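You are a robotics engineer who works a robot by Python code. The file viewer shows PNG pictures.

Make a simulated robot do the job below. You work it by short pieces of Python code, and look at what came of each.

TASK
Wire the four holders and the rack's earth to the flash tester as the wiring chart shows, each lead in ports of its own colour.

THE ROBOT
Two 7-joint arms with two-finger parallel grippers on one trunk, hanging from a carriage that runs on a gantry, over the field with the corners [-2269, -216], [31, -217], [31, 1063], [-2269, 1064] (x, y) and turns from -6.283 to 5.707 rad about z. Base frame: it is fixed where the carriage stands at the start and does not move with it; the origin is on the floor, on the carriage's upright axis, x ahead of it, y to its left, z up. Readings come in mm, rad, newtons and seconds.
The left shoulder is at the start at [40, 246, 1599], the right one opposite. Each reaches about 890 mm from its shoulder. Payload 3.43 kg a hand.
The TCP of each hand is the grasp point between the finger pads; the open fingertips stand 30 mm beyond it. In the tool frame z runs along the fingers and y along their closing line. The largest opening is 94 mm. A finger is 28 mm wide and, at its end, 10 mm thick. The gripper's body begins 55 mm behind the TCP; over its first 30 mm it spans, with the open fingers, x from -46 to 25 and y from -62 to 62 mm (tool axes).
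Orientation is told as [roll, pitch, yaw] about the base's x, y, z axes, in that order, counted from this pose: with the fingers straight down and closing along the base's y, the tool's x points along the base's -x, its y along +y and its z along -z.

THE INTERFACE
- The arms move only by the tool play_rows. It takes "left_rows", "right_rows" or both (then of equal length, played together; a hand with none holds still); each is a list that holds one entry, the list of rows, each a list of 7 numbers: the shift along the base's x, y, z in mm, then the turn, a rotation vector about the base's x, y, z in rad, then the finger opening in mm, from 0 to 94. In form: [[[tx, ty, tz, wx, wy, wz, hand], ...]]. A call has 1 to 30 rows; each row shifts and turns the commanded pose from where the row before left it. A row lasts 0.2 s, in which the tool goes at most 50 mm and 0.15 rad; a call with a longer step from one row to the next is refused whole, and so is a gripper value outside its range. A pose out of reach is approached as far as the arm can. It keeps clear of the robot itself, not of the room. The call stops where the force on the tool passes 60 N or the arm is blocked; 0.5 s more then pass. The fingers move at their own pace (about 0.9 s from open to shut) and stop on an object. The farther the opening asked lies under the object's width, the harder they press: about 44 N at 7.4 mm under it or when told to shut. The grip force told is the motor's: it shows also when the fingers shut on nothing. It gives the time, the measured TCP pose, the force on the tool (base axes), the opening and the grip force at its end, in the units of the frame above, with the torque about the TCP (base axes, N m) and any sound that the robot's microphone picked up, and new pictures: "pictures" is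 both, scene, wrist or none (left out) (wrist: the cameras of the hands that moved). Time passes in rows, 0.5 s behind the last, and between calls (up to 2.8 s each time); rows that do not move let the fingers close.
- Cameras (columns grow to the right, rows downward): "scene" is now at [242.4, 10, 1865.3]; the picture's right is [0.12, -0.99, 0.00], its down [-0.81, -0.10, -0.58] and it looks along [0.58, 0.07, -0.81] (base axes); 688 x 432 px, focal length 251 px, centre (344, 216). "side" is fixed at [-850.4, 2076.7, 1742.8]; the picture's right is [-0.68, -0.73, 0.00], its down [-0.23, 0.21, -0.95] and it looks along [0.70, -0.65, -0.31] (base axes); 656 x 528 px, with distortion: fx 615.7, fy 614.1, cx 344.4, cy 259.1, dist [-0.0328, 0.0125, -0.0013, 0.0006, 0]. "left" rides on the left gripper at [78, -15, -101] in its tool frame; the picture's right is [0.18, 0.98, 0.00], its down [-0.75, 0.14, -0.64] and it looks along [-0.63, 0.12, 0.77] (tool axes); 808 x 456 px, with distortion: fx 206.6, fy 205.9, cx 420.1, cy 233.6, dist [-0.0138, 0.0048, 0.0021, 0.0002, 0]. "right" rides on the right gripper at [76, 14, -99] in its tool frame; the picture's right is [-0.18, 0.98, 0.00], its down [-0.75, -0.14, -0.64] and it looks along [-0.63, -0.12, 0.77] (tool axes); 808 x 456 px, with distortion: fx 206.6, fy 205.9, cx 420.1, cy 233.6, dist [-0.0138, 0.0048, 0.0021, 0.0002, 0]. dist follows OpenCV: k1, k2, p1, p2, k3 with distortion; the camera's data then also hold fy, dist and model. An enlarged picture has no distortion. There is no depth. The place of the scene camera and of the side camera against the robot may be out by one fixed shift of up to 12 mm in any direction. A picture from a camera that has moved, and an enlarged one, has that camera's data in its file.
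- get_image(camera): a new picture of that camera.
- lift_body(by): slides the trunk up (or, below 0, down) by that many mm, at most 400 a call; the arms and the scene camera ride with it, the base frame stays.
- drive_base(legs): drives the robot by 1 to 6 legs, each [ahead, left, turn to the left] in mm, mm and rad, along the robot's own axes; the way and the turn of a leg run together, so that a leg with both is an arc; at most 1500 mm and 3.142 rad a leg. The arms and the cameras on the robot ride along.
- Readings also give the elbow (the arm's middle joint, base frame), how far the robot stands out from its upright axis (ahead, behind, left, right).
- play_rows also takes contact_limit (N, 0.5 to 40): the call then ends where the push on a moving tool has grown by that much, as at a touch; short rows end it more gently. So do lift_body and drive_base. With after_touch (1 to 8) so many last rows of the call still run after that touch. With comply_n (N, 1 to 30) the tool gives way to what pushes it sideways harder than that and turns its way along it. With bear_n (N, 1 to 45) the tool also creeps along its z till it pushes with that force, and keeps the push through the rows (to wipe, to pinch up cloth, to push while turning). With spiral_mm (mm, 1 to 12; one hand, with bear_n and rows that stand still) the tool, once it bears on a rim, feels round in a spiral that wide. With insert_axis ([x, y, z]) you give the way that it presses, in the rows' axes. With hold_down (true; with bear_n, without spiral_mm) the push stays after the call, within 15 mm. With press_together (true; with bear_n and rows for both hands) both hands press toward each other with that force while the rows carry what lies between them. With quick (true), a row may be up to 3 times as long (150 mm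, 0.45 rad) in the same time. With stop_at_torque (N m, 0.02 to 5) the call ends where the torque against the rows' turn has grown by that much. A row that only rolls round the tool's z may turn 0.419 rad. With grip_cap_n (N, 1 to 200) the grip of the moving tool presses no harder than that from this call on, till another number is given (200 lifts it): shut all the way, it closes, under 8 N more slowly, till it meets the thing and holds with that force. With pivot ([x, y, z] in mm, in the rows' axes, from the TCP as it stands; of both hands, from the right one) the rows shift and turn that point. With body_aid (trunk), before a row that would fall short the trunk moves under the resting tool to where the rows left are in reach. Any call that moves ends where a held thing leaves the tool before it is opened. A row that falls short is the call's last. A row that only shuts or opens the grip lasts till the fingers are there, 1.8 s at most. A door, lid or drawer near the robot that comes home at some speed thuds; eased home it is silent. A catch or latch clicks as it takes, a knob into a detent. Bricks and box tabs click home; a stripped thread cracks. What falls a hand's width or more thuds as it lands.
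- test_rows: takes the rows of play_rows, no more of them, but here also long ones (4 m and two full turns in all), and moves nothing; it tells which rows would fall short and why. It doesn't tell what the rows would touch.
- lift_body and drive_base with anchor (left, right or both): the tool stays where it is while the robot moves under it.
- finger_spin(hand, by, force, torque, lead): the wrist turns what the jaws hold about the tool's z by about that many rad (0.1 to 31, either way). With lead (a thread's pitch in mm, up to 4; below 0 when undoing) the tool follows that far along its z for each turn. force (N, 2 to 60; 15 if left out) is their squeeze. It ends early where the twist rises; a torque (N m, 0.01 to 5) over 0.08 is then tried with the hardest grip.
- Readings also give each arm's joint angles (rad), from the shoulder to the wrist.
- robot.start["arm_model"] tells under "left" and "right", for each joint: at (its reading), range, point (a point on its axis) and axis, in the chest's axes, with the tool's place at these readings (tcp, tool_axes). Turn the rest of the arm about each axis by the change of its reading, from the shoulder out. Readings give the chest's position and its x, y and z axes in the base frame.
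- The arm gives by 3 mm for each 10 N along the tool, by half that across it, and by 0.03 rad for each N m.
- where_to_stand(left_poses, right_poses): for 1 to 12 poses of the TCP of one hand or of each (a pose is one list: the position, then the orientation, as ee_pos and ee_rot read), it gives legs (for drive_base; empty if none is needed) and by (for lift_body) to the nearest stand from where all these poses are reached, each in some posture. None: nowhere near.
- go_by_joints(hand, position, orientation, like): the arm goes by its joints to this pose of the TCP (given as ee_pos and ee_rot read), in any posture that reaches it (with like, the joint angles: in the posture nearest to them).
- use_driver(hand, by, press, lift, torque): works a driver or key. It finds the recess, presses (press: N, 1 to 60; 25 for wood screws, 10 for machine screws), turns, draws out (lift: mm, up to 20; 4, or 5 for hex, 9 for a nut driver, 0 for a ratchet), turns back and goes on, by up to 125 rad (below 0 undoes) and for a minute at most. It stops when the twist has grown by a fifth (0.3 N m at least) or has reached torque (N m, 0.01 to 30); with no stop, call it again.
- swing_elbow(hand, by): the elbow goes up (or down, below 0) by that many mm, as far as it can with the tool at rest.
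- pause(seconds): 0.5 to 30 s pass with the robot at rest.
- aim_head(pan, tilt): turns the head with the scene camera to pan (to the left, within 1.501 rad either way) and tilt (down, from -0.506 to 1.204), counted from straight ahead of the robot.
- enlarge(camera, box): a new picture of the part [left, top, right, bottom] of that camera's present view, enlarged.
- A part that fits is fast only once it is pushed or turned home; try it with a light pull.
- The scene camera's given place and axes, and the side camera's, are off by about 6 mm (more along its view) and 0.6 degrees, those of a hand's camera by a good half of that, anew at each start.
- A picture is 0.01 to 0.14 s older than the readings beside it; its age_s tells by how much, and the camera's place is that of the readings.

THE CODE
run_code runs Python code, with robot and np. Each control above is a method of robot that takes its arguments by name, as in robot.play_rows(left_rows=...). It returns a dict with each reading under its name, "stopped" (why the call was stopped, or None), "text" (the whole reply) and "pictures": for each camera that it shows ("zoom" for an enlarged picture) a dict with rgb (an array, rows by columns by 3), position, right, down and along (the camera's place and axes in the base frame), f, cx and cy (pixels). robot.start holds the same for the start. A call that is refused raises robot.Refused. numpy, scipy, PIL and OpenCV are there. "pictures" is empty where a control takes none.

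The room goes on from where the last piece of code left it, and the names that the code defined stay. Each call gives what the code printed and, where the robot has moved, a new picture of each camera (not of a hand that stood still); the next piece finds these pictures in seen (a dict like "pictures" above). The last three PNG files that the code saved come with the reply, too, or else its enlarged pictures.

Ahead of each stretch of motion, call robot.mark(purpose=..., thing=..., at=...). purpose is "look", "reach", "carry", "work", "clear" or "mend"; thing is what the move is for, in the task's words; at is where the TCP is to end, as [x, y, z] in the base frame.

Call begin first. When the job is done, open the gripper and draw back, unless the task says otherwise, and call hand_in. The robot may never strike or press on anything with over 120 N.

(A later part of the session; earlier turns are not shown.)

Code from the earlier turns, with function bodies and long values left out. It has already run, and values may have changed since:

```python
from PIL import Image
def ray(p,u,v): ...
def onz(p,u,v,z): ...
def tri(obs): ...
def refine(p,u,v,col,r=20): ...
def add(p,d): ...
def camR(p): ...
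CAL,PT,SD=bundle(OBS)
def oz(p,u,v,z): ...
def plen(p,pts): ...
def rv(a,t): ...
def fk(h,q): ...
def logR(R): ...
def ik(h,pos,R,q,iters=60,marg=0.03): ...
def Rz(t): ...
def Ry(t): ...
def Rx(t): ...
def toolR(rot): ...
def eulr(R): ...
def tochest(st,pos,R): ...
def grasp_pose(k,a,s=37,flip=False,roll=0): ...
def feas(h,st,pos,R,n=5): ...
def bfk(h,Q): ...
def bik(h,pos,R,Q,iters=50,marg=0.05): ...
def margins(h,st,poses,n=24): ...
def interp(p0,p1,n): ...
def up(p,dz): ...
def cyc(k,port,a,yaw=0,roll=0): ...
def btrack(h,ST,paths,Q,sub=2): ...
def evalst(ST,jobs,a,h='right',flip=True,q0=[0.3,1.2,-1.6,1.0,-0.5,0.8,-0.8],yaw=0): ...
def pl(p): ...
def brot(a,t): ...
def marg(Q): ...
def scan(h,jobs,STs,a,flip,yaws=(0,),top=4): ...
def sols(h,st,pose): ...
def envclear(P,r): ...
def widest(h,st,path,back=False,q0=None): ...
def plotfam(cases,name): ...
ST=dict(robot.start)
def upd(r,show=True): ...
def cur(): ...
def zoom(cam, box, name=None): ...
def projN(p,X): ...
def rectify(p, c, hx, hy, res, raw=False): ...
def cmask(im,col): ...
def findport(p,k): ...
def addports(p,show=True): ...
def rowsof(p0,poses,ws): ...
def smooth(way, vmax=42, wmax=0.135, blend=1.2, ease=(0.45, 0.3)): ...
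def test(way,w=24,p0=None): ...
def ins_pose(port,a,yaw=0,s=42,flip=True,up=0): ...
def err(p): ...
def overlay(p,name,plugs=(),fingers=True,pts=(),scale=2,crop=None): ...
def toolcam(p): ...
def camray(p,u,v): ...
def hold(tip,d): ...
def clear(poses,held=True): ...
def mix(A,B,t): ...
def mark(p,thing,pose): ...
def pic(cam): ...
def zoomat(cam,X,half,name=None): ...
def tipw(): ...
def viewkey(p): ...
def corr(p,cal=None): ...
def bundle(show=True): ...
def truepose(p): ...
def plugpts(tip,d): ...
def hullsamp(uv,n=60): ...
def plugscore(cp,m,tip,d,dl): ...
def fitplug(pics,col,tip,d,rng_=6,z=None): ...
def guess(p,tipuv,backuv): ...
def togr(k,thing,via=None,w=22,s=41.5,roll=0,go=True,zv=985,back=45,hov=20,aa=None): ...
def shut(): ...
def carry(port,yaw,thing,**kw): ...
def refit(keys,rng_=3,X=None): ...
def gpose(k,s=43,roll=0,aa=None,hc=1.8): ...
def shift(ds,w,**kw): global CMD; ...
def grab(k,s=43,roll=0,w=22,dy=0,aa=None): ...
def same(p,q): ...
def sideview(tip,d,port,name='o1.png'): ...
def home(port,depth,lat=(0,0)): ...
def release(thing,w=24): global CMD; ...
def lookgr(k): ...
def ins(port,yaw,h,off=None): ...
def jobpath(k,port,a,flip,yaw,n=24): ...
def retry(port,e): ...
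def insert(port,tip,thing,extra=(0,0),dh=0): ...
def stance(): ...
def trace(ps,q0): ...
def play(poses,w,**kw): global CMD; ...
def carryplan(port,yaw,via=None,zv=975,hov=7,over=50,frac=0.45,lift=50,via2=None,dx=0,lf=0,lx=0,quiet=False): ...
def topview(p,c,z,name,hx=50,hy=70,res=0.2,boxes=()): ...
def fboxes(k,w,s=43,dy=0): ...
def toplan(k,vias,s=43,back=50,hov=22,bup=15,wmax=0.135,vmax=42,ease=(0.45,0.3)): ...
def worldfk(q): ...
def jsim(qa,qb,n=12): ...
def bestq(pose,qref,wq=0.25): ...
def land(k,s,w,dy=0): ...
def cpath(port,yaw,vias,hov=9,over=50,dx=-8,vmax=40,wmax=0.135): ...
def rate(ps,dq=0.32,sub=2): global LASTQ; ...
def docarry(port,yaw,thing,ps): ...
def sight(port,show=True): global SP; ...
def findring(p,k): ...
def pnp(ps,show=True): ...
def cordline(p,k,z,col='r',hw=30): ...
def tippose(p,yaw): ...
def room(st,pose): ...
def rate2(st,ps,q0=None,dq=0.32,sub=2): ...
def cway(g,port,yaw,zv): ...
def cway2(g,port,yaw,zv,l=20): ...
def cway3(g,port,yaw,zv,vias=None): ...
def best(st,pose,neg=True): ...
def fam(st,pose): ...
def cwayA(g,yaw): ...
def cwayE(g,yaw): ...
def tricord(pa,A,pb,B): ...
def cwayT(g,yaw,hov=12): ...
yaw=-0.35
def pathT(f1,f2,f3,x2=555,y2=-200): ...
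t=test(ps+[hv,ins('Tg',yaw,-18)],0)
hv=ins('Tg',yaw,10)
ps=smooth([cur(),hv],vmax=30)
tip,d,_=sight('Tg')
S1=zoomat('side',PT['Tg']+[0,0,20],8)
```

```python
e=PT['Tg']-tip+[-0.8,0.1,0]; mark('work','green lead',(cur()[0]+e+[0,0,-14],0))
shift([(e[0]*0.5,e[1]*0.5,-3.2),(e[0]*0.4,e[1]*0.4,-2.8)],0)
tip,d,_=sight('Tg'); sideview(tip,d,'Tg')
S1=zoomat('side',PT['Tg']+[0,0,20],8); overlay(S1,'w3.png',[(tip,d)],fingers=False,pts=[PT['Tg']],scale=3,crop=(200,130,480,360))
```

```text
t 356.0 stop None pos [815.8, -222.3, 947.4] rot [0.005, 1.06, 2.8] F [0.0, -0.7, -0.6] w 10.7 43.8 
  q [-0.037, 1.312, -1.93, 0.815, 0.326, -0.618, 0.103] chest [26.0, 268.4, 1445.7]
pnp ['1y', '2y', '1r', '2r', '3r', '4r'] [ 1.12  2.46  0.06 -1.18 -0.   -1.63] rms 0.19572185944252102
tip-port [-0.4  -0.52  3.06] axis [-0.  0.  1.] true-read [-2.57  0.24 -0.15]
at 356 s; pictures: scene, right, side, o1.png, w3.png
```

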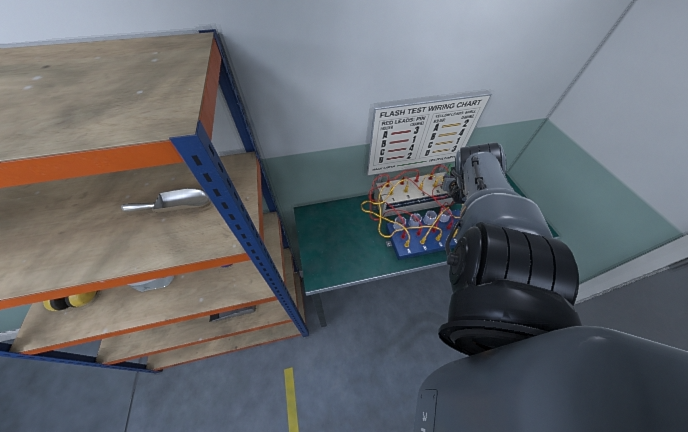

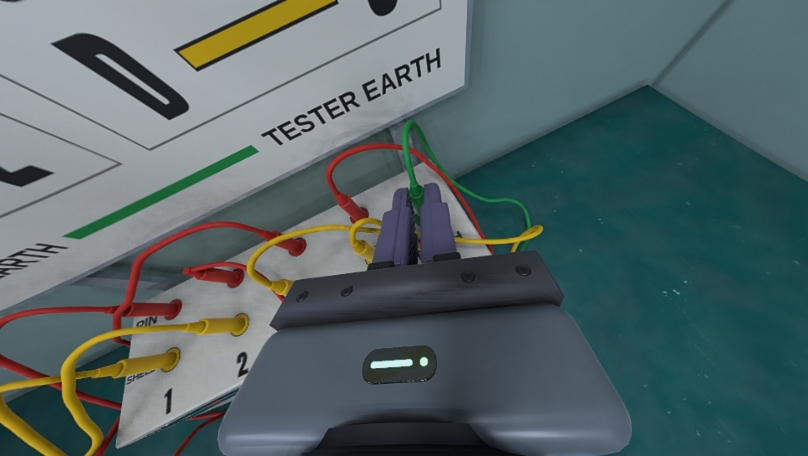

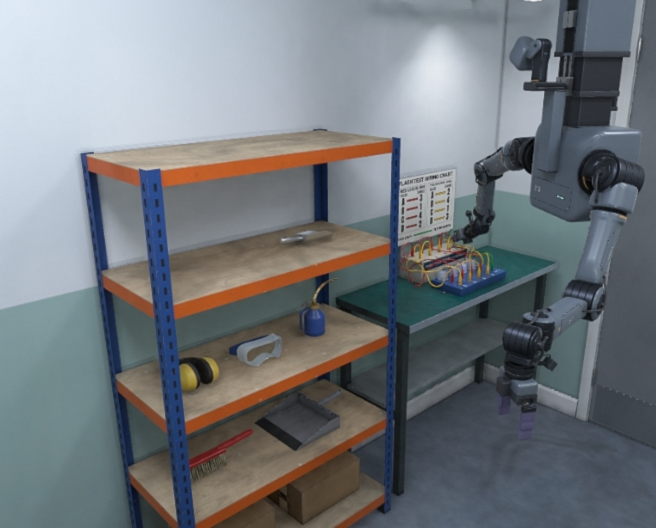

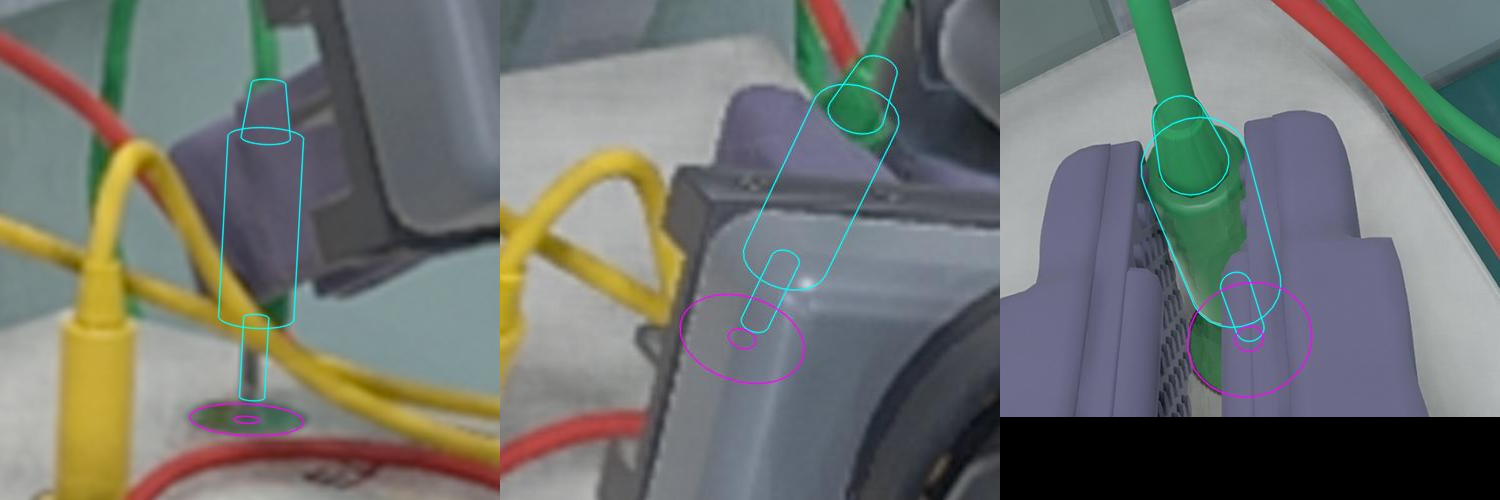

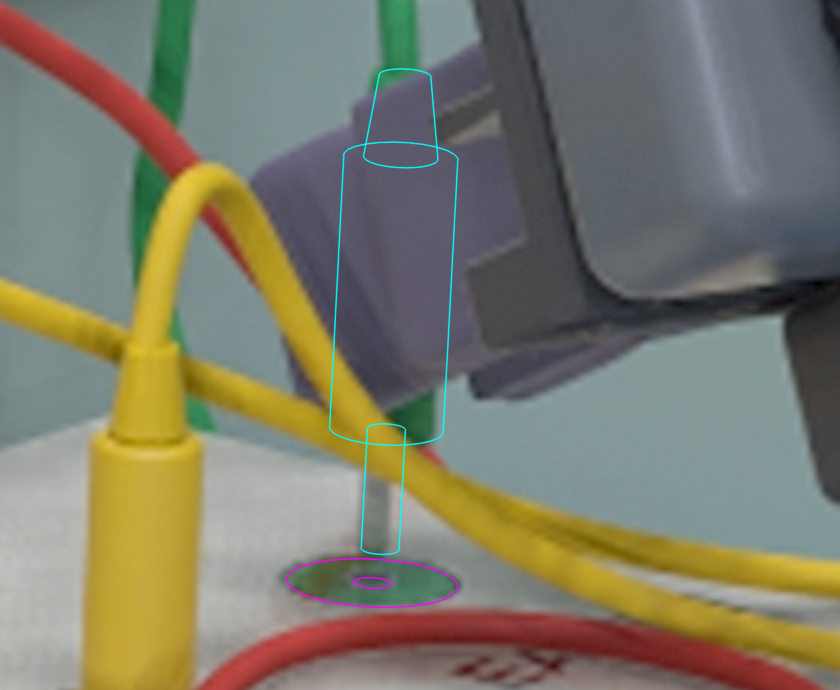

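```python
h=insert('Tg',tip,'green lead',extra=(-0.7,0.1),dh=-0.5); print(h)
```

```text
t 357.8 stop None pos [815.5, -222.0, 939.1] rot [0.006, 1.067, 2.805] F [-0.3, -0.1, 2.5] w 10.7 44.1 
  q [-0.047, 1.274, -1.923, 0.768, 0.312, -0.614, 0.117] chest [26.3, 268.3, 1445.7]
depth 5.7
t 359.7 stop None pos [815.4, -222.4, 930.7] rot [0.012, 1.08, 2.808] F [-10.1, 3.0, 22.1] w 10.8 44.0 
  q [-0.061, 1.234, -1.915, 0.71, 0.293, -0.616, 0.134] chest [27.4, 267.8, 1445.0]
heard snap
pnp ['1y', '2y', '1r', '2r', '3r', '4r'] [ 1.16  2.9   0.52 -1.32  0.28 -1.61] rms 0.202516179746306
tip-port [  1.11  -0.94 -12.64] axis [-0.02  0.01  1.  ] true-read [-1.47  0.36  0.26]
snap
at 360 s; pictures: scene, right, side, o1.png
```

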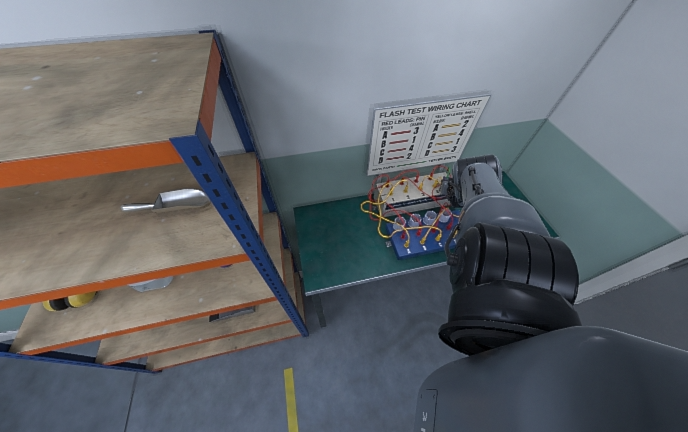

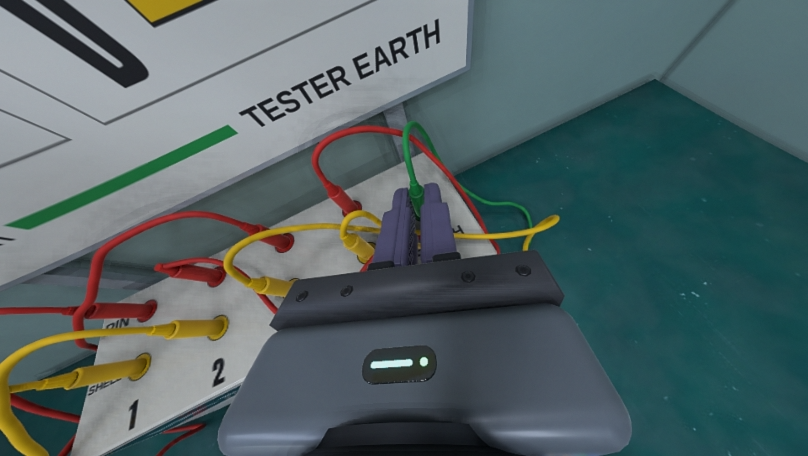

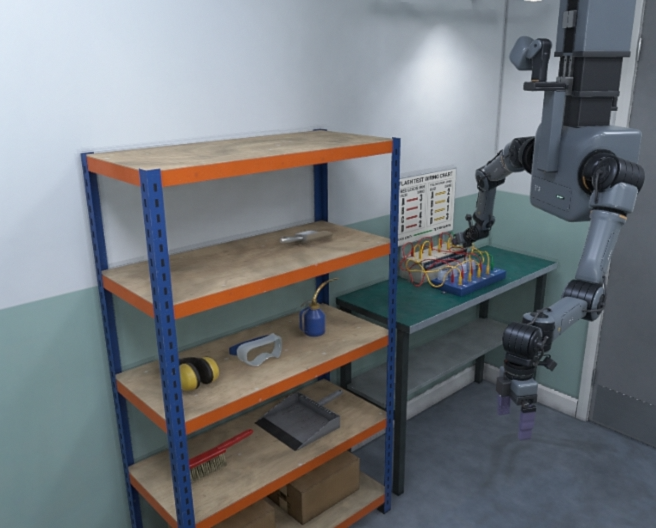

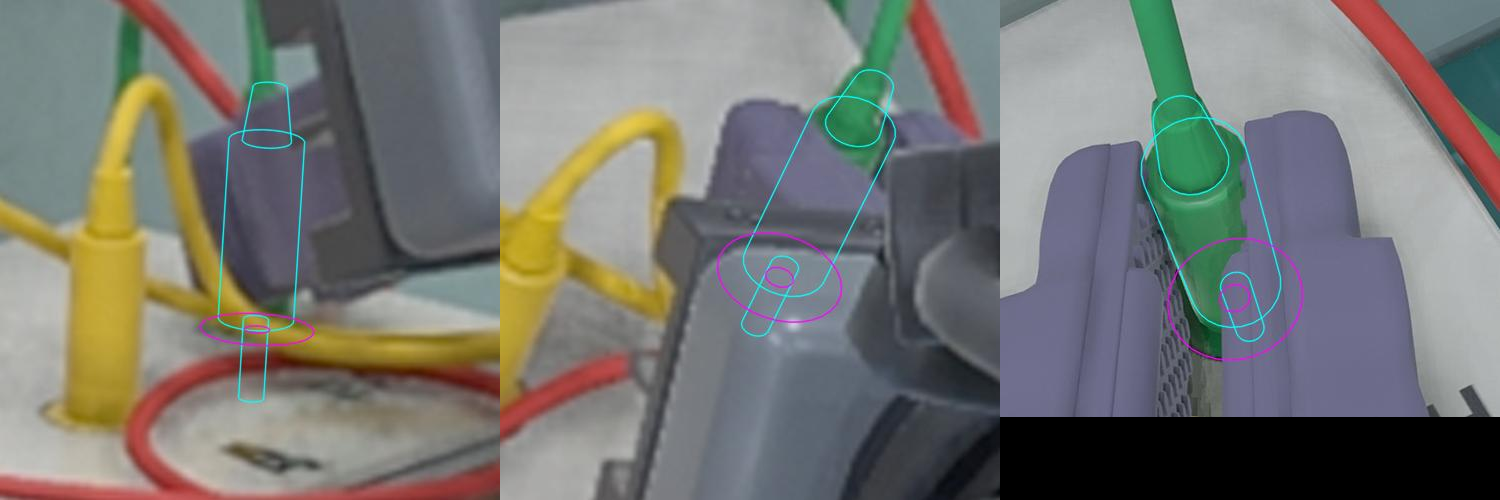

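```python
release('green lead',23); zoom('right',[365,160,475,230],'w1.png')
```

```text
t 360.9 stop None pos [815.0, -221.4, 932.4] rot [0.003, 1.059, 2.797] F [0.9, 0.0, 1.5] w 23.7 0.1 
  q [-0.056, 1.253, -1.915, 0.735, 0.302, -0.597, 0.126] chest [27.1, 268.3, 1444.8]
at 361 s; pictures: scene, right, side, w1.png
```

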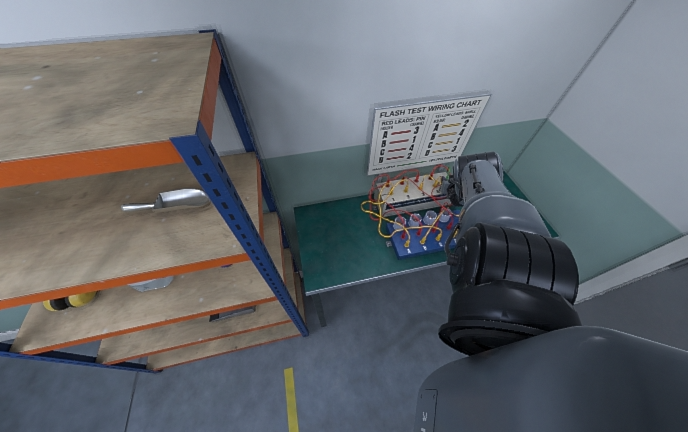

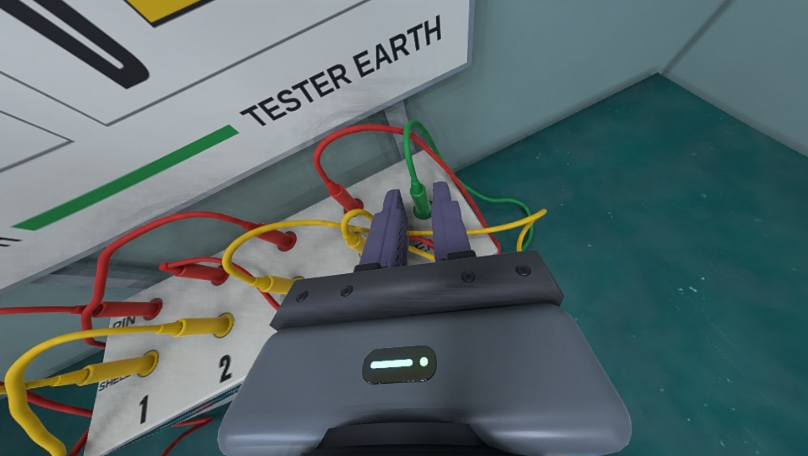

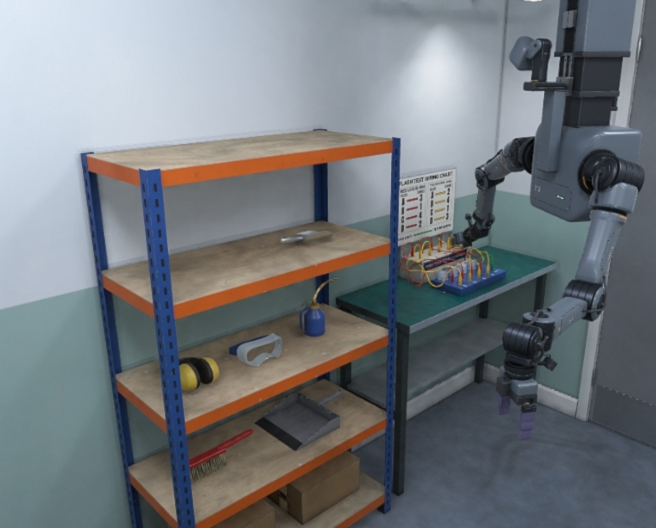

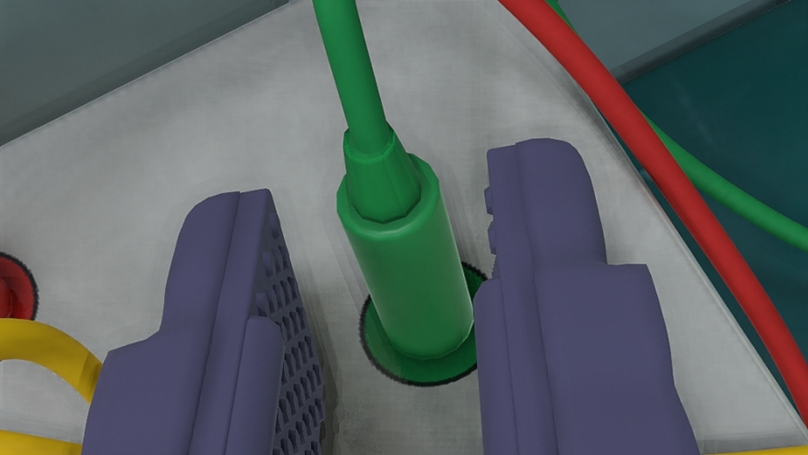

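```python
c=cur(); b=(c[0]-45*c[1][:,2]+[0,0,35],c[1])
e=(np.array([600,-130,1110.]),Rz(-0.15)@c[1])
ps=smooth([c,b,(np.array([720,-180,1075.]),mix(c[1],e[1],0.4)),e]); t=test(ps); print(len(ps),t,rate(ps,dq=0.45)[0])
if t=='every row is in reach':
    ws=[23]*4+list(np.linspace(35,94,len(ps)-4))
    mark('clear','green lead',e); play(ps,[float(w) for w in ws])
    zoomat('side',np.array([850,-100,925.]),30,'w2.png'); zoomat('side',np.array([625,-100,860.]),30,'w3.png')
```

```text
10 every row is in reach 0.07
t 363.3 stop None pos [602.1, -128.5, 1111.3] rot [0.007, 1.053, 2.645] F [0.5, 0.9, -0.1] w 93.6 0.0 
  q [-0.136, 1.864, -1.97, 2.117, 1.14, -1.152, -0.712] chest [26.6, 267.7, 1442.4]
at 363 s; pictures: scene, right, side, w2.png, w3.png
```

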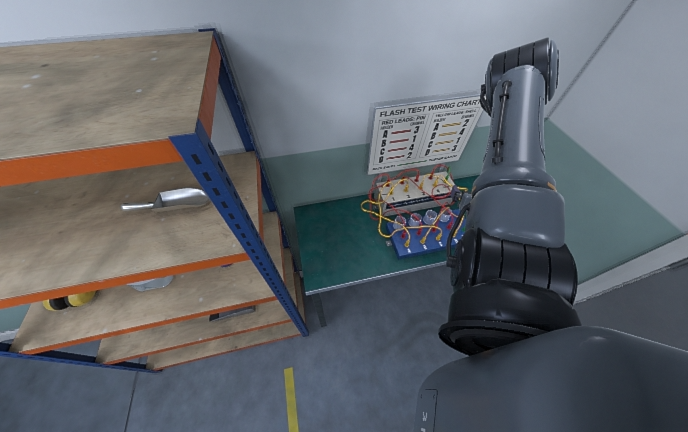

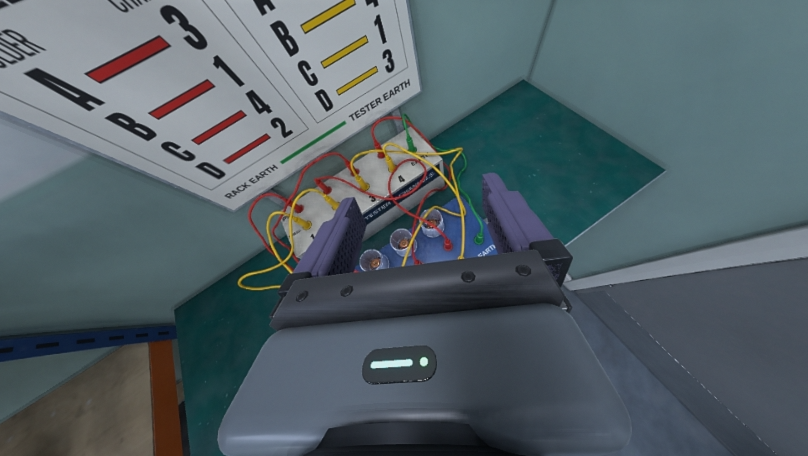

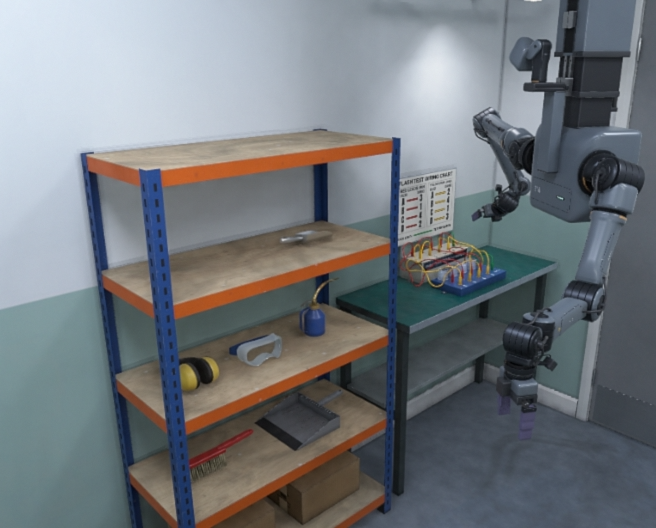

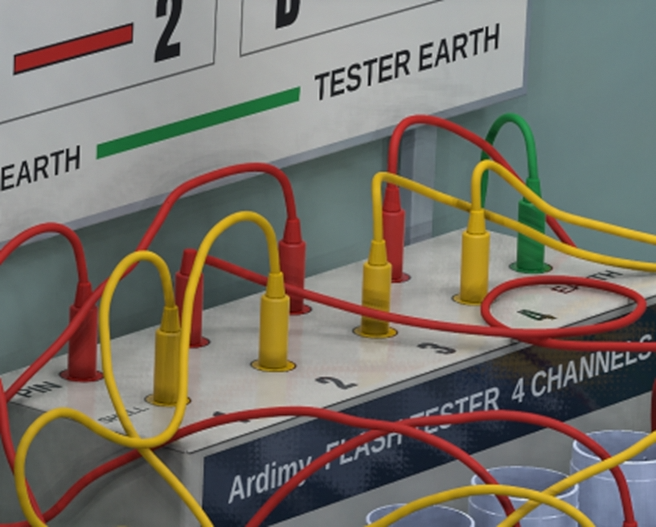

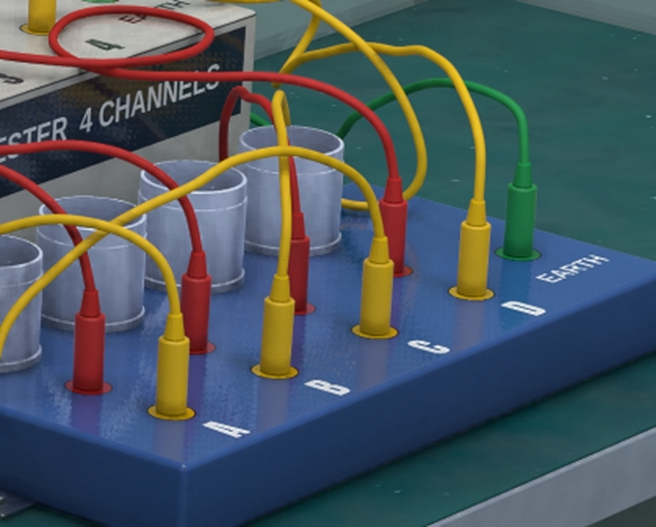

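```python
ims=[]
for X,ks in ((np.array([850,-100,925.]),[k for k in PT if PT[k][0]>750]),(np.array([625,-100,860.]),[k for k in PT if PT[k][0]<750])):
    p=zoomat('side',X,30); overlay(p,'tmp.jpg',[(PT[k]+[0,0,-14],np.array([0,0,1.])) for k in ks],fingers=False,scale=2,crop=(20,120,600,440)); ims.append(Image.open('tmp.jpg').copy())
im=Image.new('RGB',(ims[0].width,ims[0].height*2)); im.paste(ims[0],(0,0)); im.paste(ims[1],(0,ims[0].height)); im.save('o1.png')
zoom('side',[392,160,512,300],'w2.png'); zoom('scene',[350,160,490,265],'w3.png')
```

```text
at 363 s; pictures: o1.png, w2.png, w3.png
```

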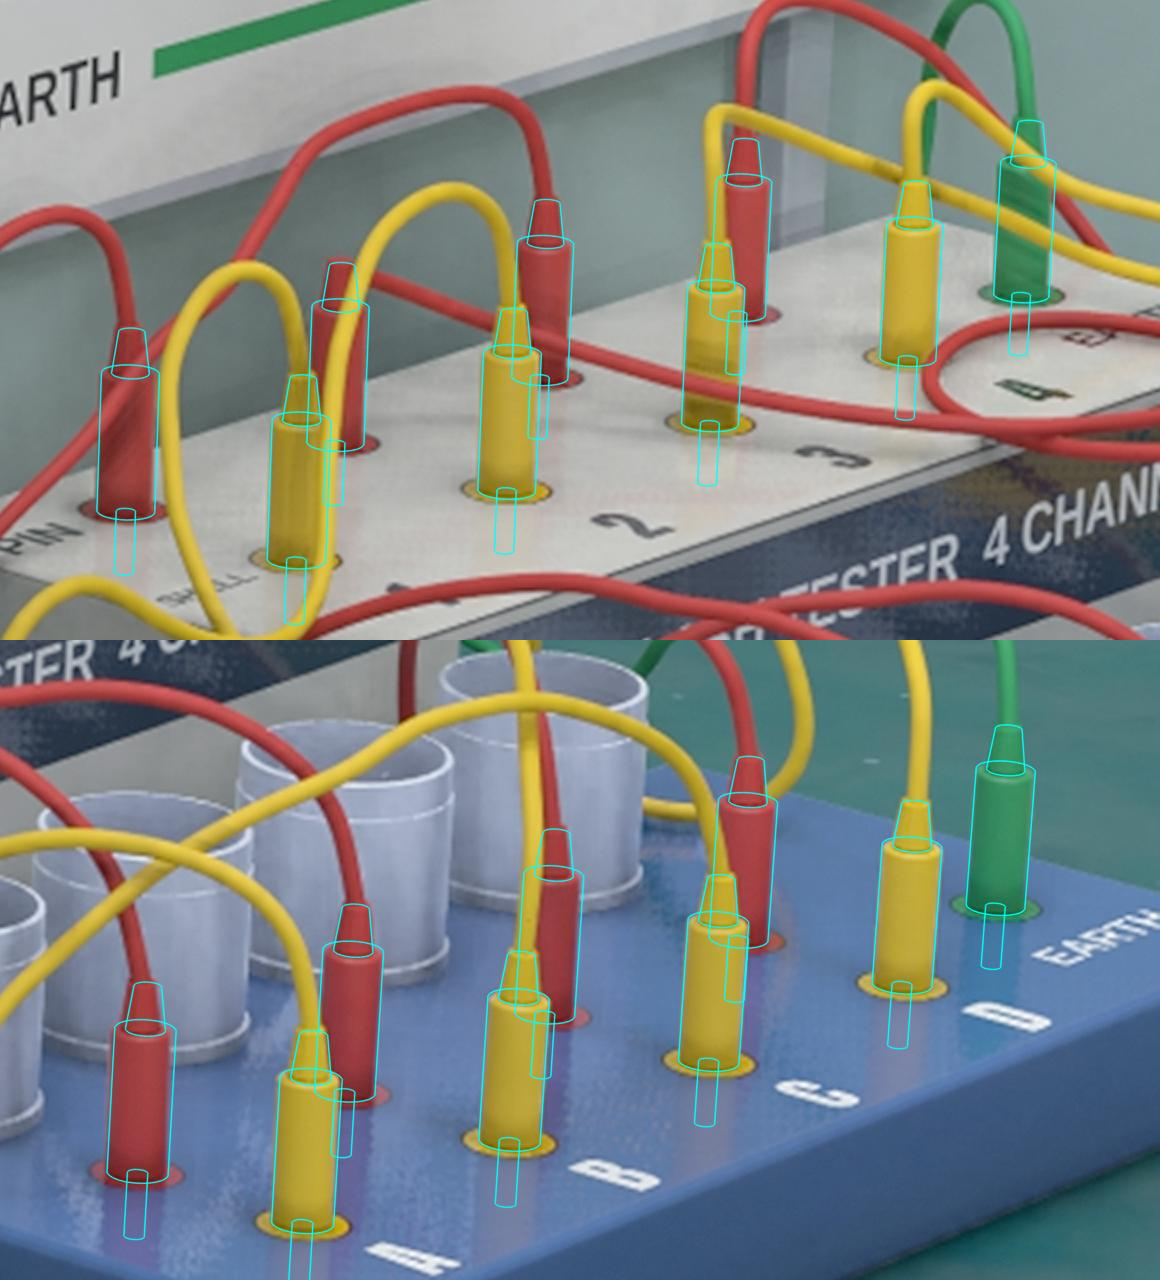

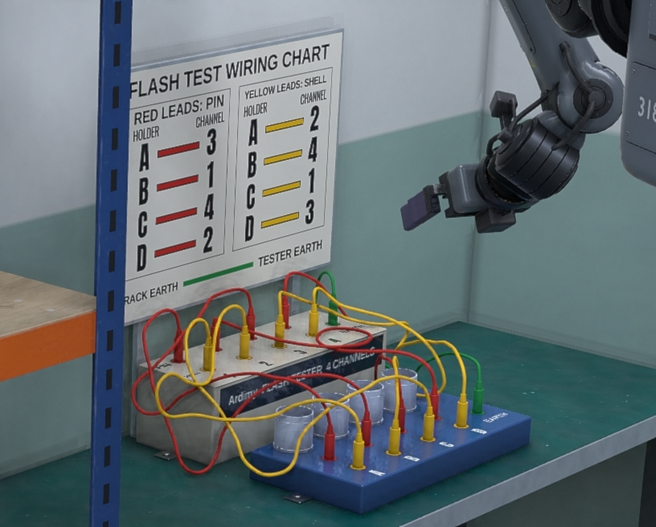

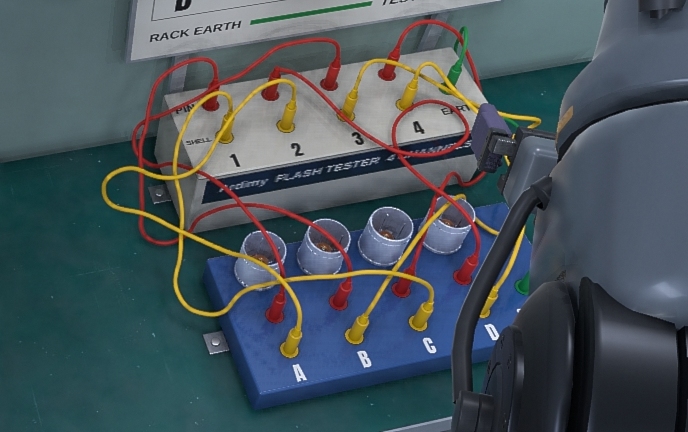

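Request:
hand_in()

```text
Handed in.
```

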